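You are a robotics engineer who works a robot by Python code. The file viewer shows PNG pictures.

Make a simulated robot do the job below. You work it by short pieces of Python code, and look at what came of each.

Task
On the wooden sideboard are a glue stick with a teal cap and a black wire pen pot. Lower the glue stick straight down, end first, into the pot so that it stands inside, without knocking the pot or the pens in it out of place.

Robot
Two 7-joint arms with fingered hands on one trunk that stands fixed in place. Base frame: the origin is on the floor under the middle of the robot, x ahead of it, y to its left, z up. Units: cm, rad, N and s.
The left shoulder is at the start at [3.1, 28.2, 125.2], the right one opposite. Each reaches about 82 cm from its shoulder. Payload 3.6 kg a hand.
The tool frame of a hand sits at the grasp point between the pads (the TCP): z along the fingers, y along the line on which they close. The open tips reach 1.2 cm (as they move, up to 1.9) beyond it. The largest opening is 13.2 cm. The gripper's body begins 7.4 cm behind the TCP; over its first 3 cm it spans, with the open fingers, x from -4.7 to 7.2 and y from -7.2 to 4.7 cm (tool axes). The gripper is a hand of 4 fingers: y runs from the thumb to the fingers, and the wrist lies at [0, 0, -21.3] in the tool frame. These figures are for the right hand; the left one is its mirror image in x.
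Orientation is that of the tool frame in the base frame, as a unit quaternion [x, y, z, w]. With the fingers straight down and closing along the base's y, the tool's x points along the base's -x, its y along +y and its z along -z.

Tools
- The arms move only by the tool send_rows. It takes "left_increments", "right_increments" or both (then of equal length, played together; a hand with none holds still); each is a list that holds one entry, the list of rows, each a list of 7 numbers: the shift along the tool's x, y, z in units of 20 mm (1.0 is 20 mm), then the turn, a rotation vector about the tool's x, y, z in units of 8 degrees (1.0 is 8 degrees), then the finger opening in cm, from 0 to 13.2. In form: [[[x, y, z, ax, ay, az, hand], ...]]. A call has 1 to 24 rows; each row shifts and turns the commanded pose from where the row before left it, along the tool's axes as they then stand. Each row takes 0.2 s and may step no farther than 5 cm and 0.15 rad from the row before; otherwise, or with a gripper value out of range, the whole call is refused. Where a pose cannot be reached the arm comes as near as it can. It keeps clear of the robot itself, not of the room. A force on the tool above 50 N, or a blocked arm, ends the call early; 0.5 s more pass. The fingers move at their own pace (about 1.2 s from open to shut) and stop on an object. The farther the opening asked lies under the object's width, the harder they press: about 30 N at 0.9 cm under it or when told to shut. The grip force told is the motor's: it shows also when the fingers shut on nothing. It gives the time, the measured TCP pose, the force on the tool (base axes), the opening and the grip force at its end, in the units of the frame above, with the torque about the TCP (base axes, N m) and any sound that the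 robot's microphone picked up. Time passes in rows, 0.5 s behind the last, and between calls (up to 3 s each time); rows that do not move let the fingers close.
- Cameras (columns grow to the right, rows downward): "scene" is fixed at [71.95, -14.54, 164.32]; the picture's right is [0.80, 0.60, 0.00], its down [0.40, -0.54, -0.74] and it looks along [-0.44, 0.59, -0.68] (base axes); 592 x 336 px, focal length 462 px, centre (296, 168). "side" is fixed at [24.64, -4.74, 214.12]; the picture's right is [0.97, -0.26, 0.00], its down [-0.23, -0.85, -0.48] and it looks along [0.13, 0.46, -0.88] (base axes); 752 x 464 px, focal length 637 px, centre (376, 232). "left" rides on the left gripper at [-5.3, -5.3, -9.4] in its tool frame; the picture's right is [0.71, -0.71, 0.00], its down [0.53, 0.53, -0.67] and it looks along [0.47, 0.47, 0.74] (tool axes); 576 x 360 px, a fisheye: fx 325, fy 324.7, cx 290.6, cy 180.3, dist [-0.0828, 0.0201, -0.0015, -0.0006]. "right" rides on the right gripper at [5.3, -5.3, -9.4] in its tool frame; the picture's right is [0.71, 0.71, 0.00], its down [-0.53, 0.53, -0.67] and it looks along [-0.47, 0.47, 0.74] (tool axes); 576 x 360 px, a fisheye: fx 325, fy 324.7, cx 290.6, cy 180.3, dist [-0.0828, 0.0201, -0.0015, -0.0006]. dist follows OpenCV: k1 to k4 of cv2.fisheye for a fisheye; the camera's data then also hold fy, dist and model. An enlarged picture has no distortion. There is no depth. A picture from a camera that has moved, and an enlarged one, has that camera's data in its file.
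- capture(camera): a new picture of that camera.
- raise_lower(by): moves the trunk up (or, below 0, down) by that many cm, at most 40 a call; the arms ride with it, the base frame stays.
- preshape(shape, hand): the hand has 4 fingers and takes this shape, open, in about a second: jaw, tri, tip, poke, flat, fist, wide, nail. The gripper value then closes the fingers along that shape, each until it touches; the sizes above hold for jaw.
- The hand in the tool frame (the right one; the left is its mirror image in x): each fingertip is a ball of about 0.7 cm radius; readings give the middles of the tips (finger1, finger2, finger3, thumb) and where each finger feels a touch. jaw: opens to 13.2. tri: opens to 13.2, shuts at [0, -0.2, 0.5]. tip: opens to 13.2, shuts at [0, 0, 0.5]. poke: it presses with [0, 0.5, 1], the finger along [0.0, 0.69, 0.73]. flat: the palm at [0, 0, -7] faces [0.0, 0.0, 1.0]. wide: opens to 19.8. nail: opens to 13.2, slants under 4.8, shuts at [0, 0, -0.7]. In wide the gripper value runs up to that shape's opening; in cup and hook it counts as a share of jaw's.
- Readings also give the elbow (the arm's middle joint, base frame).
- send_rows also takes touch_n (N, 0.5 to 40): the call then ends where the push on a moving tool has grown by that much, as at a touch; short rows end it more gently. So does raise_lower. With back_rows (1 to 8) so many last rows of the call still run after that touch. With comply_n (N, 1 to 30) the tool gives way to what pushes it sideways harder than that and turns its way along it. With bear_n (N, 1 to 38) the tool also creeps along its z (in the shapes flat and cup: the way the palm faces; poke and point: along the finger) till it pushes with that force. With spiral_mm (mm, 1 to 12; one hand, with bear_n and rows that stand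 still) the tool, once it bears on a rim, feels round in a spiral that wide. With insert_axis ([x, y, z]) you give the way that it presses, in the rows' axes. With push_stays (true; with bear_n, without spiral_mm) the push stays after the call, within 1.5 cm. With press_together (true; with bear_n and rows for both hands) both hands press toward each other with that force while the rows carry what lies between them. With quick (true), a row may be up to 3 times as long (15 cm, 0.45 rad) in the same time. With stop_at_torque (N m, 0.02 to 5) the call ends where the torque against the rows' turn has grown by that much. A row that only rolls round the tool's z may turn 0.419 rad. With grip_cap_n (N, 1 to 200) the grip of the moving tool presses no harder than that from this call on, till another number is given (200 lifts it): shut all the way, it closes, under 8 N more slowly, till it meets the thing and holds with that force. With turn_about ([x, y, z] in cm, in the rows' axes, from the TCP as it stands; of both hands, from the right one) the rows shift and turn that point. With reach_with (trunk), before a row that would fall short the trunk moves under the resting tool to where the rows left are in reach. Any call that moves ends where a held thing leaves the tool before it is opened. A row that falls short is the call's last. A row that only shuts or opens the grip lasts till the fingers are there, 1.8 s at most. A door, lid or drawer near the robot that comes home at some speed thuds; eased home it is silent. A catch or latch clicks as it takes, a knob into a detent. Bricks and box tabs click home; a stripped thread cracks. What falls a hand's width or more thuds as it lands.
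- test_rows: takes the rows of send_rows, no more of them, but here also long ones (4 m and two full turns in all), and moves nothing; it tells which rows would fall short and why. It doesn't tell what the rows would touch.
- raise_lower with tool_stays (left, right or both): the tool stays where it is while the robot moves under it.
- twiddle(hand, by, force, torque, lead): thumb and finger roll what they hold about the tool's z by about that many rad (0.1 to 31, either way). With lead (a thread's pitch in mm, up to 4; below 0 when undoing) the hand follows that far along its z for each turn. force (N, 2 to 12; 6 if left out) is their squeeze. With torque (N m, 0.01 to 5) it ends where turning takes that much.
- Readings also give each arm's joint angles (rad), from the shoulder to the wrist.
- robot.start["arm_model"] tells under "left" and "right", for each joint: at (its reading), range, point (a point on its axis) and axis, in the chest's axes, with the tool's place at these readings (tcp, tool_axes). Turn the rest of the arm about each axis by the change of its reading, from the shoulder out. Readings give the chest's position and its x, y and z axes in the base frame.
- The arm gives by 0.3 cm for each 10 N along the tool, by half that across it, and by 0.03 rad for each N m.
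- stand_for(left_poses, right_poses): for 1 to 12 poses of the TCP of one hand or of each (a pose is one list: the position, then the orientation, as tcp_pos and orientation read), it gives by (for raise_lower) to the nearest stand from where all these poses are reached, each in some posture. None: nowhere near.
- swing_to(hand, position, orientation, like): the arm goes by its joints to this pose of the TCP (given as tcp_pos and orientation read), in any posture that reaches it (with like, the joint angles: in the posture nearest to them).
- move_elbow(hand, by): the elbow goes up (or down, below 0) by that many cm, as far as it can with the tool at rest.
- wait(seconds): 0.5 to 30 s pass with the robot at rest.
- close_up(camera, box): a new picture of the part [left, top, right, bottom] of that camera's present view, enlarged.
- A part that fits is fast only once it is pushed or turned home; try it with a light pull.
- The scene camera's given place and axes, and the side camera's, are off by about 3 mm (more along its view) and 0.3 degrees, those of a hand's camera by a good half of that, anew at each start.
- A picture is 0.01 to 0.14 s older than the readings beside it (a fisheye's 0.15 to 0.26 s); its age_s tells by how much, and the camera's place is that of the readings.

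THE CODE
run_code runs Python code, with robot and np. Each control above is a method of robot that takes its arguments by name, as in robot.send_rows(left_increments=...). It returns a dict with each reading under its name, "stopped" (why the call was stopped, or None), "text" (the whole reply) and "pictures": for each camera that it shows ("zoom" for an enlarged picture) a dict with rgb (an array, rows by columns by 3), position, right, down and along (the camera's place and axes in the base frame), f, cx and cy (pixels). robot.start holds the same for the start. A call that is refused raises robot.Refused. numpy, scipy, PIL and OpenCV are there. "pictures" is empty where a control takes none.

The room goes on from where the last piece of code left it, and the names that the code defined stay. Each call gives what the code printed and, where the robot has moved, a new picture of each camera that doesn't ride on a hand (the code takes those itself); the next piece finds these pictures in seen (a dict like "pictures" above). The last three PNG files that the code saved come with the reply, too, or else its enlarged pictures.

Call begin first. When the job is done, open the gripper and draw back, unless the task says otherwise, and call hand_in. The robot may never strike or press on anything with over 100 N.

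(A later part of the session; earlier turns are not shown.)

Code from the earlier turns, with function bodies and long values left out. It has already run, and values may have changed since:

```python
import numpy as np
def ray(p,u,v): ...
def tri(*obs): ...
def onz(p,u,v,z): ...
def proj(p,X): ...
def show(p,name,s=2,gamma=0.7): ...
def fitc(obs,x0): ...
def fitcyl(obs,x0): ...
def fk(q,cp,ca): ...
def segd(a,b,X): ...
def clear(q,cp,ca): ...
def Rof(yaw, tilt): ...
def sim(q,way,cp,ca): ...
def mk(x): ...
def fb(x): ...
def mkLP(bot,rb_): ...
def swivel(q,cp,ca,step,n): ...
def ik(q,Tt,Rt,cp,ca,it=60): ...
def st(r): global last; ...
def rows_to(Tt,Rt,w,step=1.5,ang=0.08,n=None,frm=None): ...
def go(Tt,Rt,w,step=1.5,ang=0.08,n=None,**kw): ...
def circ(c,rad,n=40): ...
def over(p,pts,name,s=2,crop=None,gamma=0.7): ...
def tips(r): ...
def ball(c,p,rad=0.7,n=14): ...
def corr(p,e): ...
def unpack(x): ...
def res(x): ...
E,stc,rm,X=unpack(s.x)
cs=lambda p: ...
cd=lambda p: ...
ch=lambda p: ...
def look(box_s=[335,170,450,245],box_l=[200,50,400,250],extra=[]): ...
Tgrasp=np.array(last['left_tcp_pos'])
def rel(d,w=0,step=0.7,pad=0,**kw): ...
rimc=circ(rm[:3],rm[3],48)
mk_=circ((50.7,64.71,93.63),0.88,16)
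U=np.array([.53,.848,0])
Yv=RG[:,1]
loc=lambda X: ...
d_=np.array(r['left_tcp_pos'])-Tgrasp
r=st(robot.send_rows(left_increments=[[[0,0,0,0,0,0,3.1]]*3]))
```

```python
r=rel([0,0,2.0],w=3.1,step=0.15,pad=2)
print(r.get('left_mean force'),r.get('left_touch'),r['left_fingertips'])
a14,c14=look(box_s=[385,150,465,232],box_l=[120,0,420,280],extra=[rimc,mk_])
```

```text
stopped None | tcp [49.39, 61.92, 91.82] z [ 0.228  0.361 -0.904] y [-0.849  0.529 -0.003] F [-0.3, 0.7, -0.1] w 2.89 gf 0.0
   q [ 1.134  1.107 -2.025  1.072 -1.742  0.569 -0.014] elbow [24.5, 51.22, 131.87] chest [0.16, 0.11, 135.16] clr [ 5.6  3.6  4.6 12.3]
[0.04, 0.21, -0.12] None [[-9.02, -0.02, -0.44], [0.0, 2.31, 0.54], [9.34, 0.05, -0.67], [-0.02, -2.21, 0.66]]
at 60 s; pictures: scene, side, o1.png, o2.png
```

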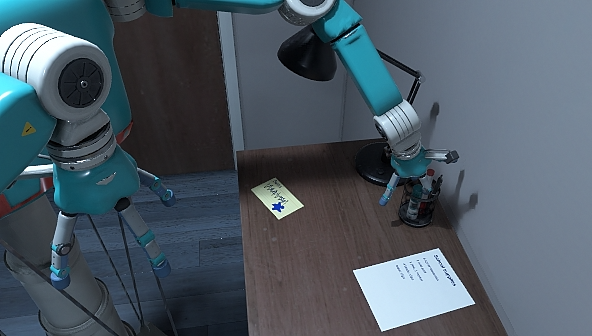

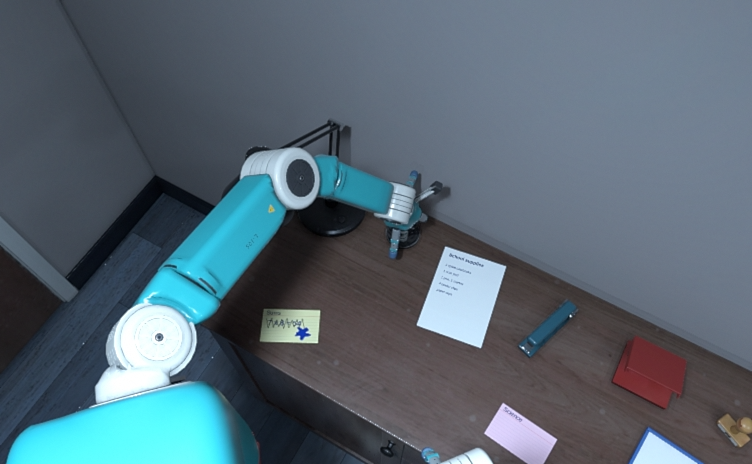

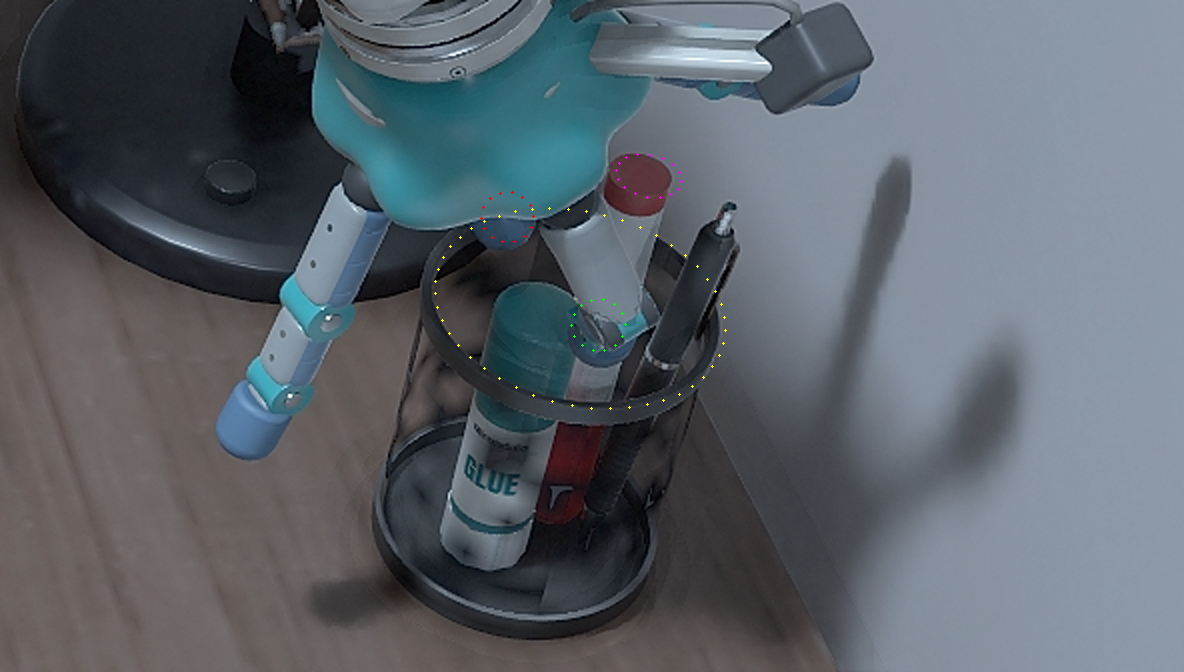

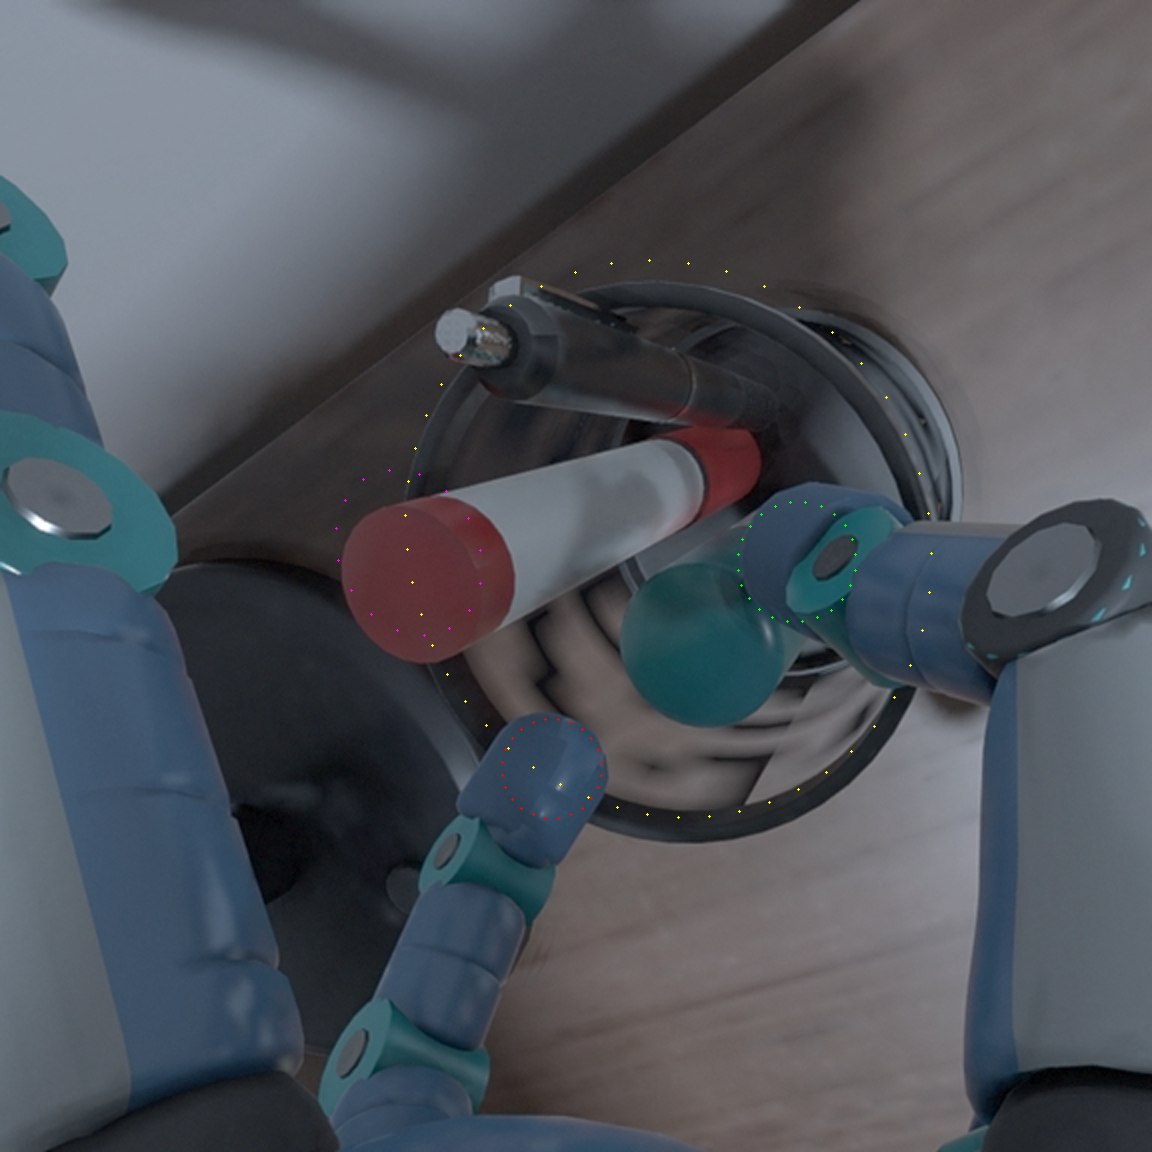

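```python
r=rel([0,0,12],w=3.1,step=0.8)
r=rel([-6.3,-9.4,3],w=3.1,step=1.2)
r=rel([-5,-11,7],w=3.1,step=1.5)
r=st(robot.send_rows(left_increments=[[[0,0,0,0,0,0,13.2]]]))
r=st(robot.wait(seconds=2))
fa=robot.close_up(camera='scene',box=[385,165,465,230])['pictures']['zoom'];show(fa,'o1.png')
fb_=robot.close_up(camera='side',box=[375,185,440,255])['pictures']['zoom'];show(fb_,'o2.png')
```

```text
stopped None | tcp [49.37, 61.91, 103.87] z [ 0.228  0.361 -0.904] y [-0.849  0.529 -0.003] F [0.2, 0.9, 0.3] w 2.89 gf 0.0
   q [ 1.375  1.361 -1.995  1.368 -1.756  0.782 -0.068] elbow [20.8, 53.85, 140.1] chest [0.15, 0.11, 135.16] clr [10.6  8.6  7.8 12.9]
stopped None | tcp [43.07, 52.44, 106.8] z [ 0.226  0.36  -0.905] y [-0.85   0.527 -0.002] F [0.8, -0.5, 0.0] w 2.89 gf 0.1
   q [ 1.531  1.51  -2.035  1.904 -2.019  1.     0.349] elbow [17.25, 55.51, 143.75] chest [0.12, 0.17, 135.12] clr [14.  12.1  9.6 10.7]
stopped None | tcp [38.13, 41.41, 113.72] z [ 0.228  0.361 -0.904] y [-0.849  0.529 -0.003] F [0.3, 0.4, -0.7] w 2.89 gf 0.1
   q [ 1.691  1.504 -1.943  2.293 -1.962  1.319  0.634] elbow [17.8, 54.23, 146.83] chest [0.11, 0.02, 135.43] clr [17.  14.7 15.8 12.7]
stopped None | tcp [38.15, 41.4, 113.72] z [ 0.228  0.361 -0.904] y [-0.849  0.529 -0.003] F [1.1, -0.6, -0.7] w 13.06 gf 0.0
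   q [ 1.691  1.503 -1.941  2.292 -1.96   1.319  0.634] elbow [18.13, 54.09, 146.51] chest [0.11, 0.05, 135.43] clr [17.  14.7 15.8 12.7]
stopped None | tcp [38.15, 41.41, 113.72] z [ 0.228  0.361 -0.904] y [-0.849  0.529 -0.003] F [0.3, 0.6, -0.3] w 13.07 gf 0.1
   q [ 1.691  1.503 -1.941  2.292 -1.96   1.319  0.634] elbow [18.13, 54.09, 146.51] chest [0.11, 0.05, 135.43] clr [17.  14.7 15.8 12.7]
at 72 s; pictures: scene, side, o1.png, o2.png
```

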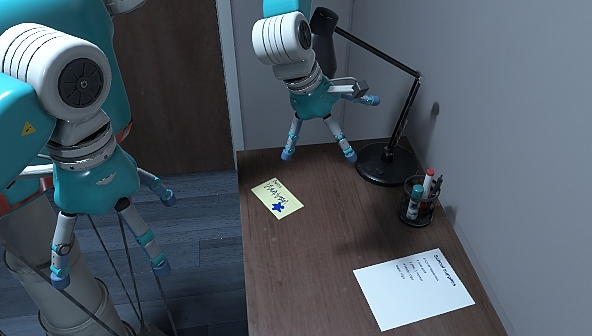

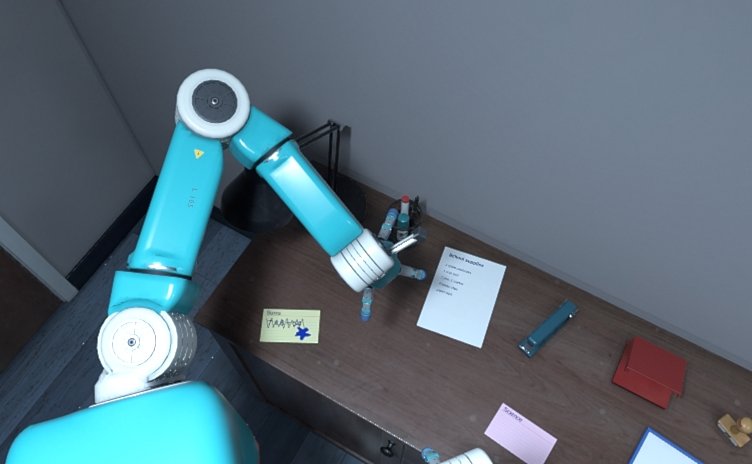

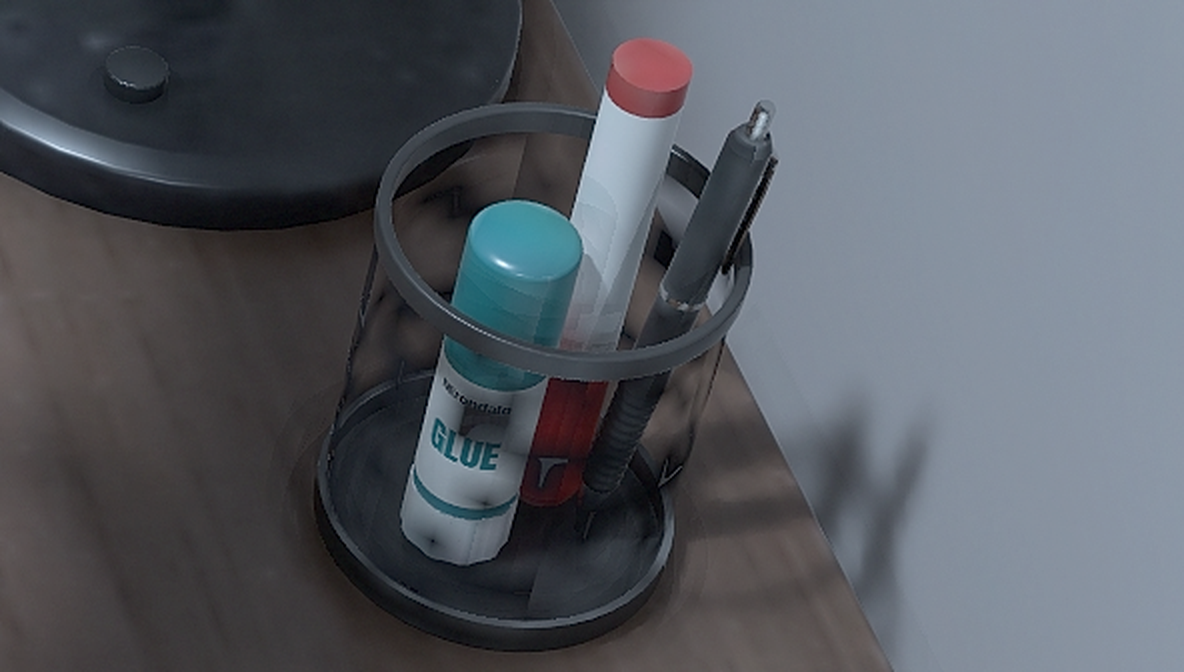

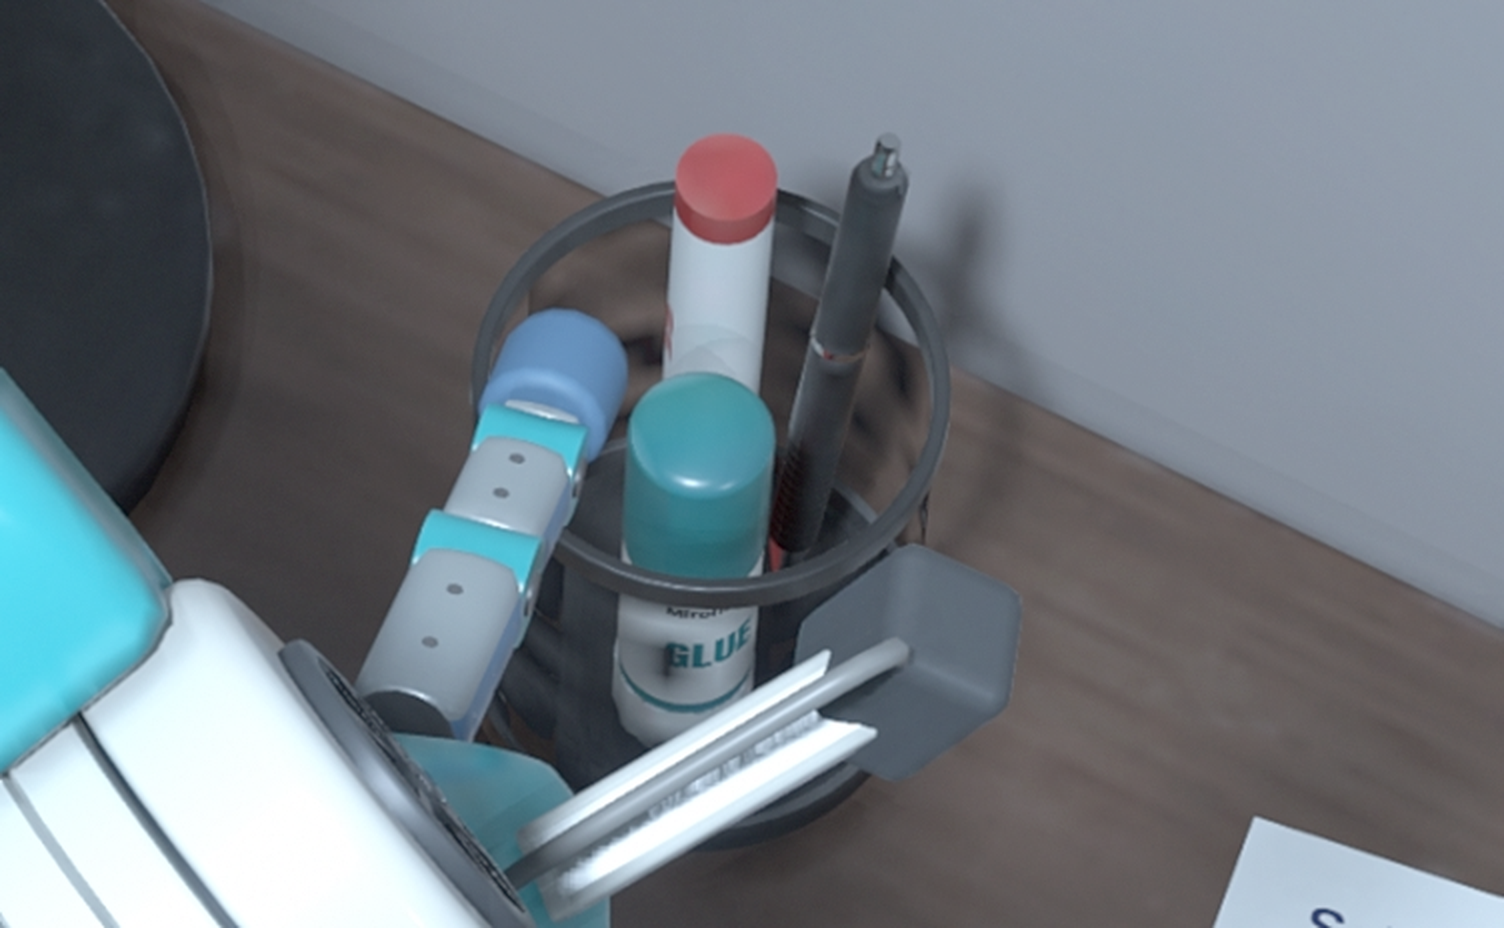

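Request:
hand_in()

```text
Handed in.
```

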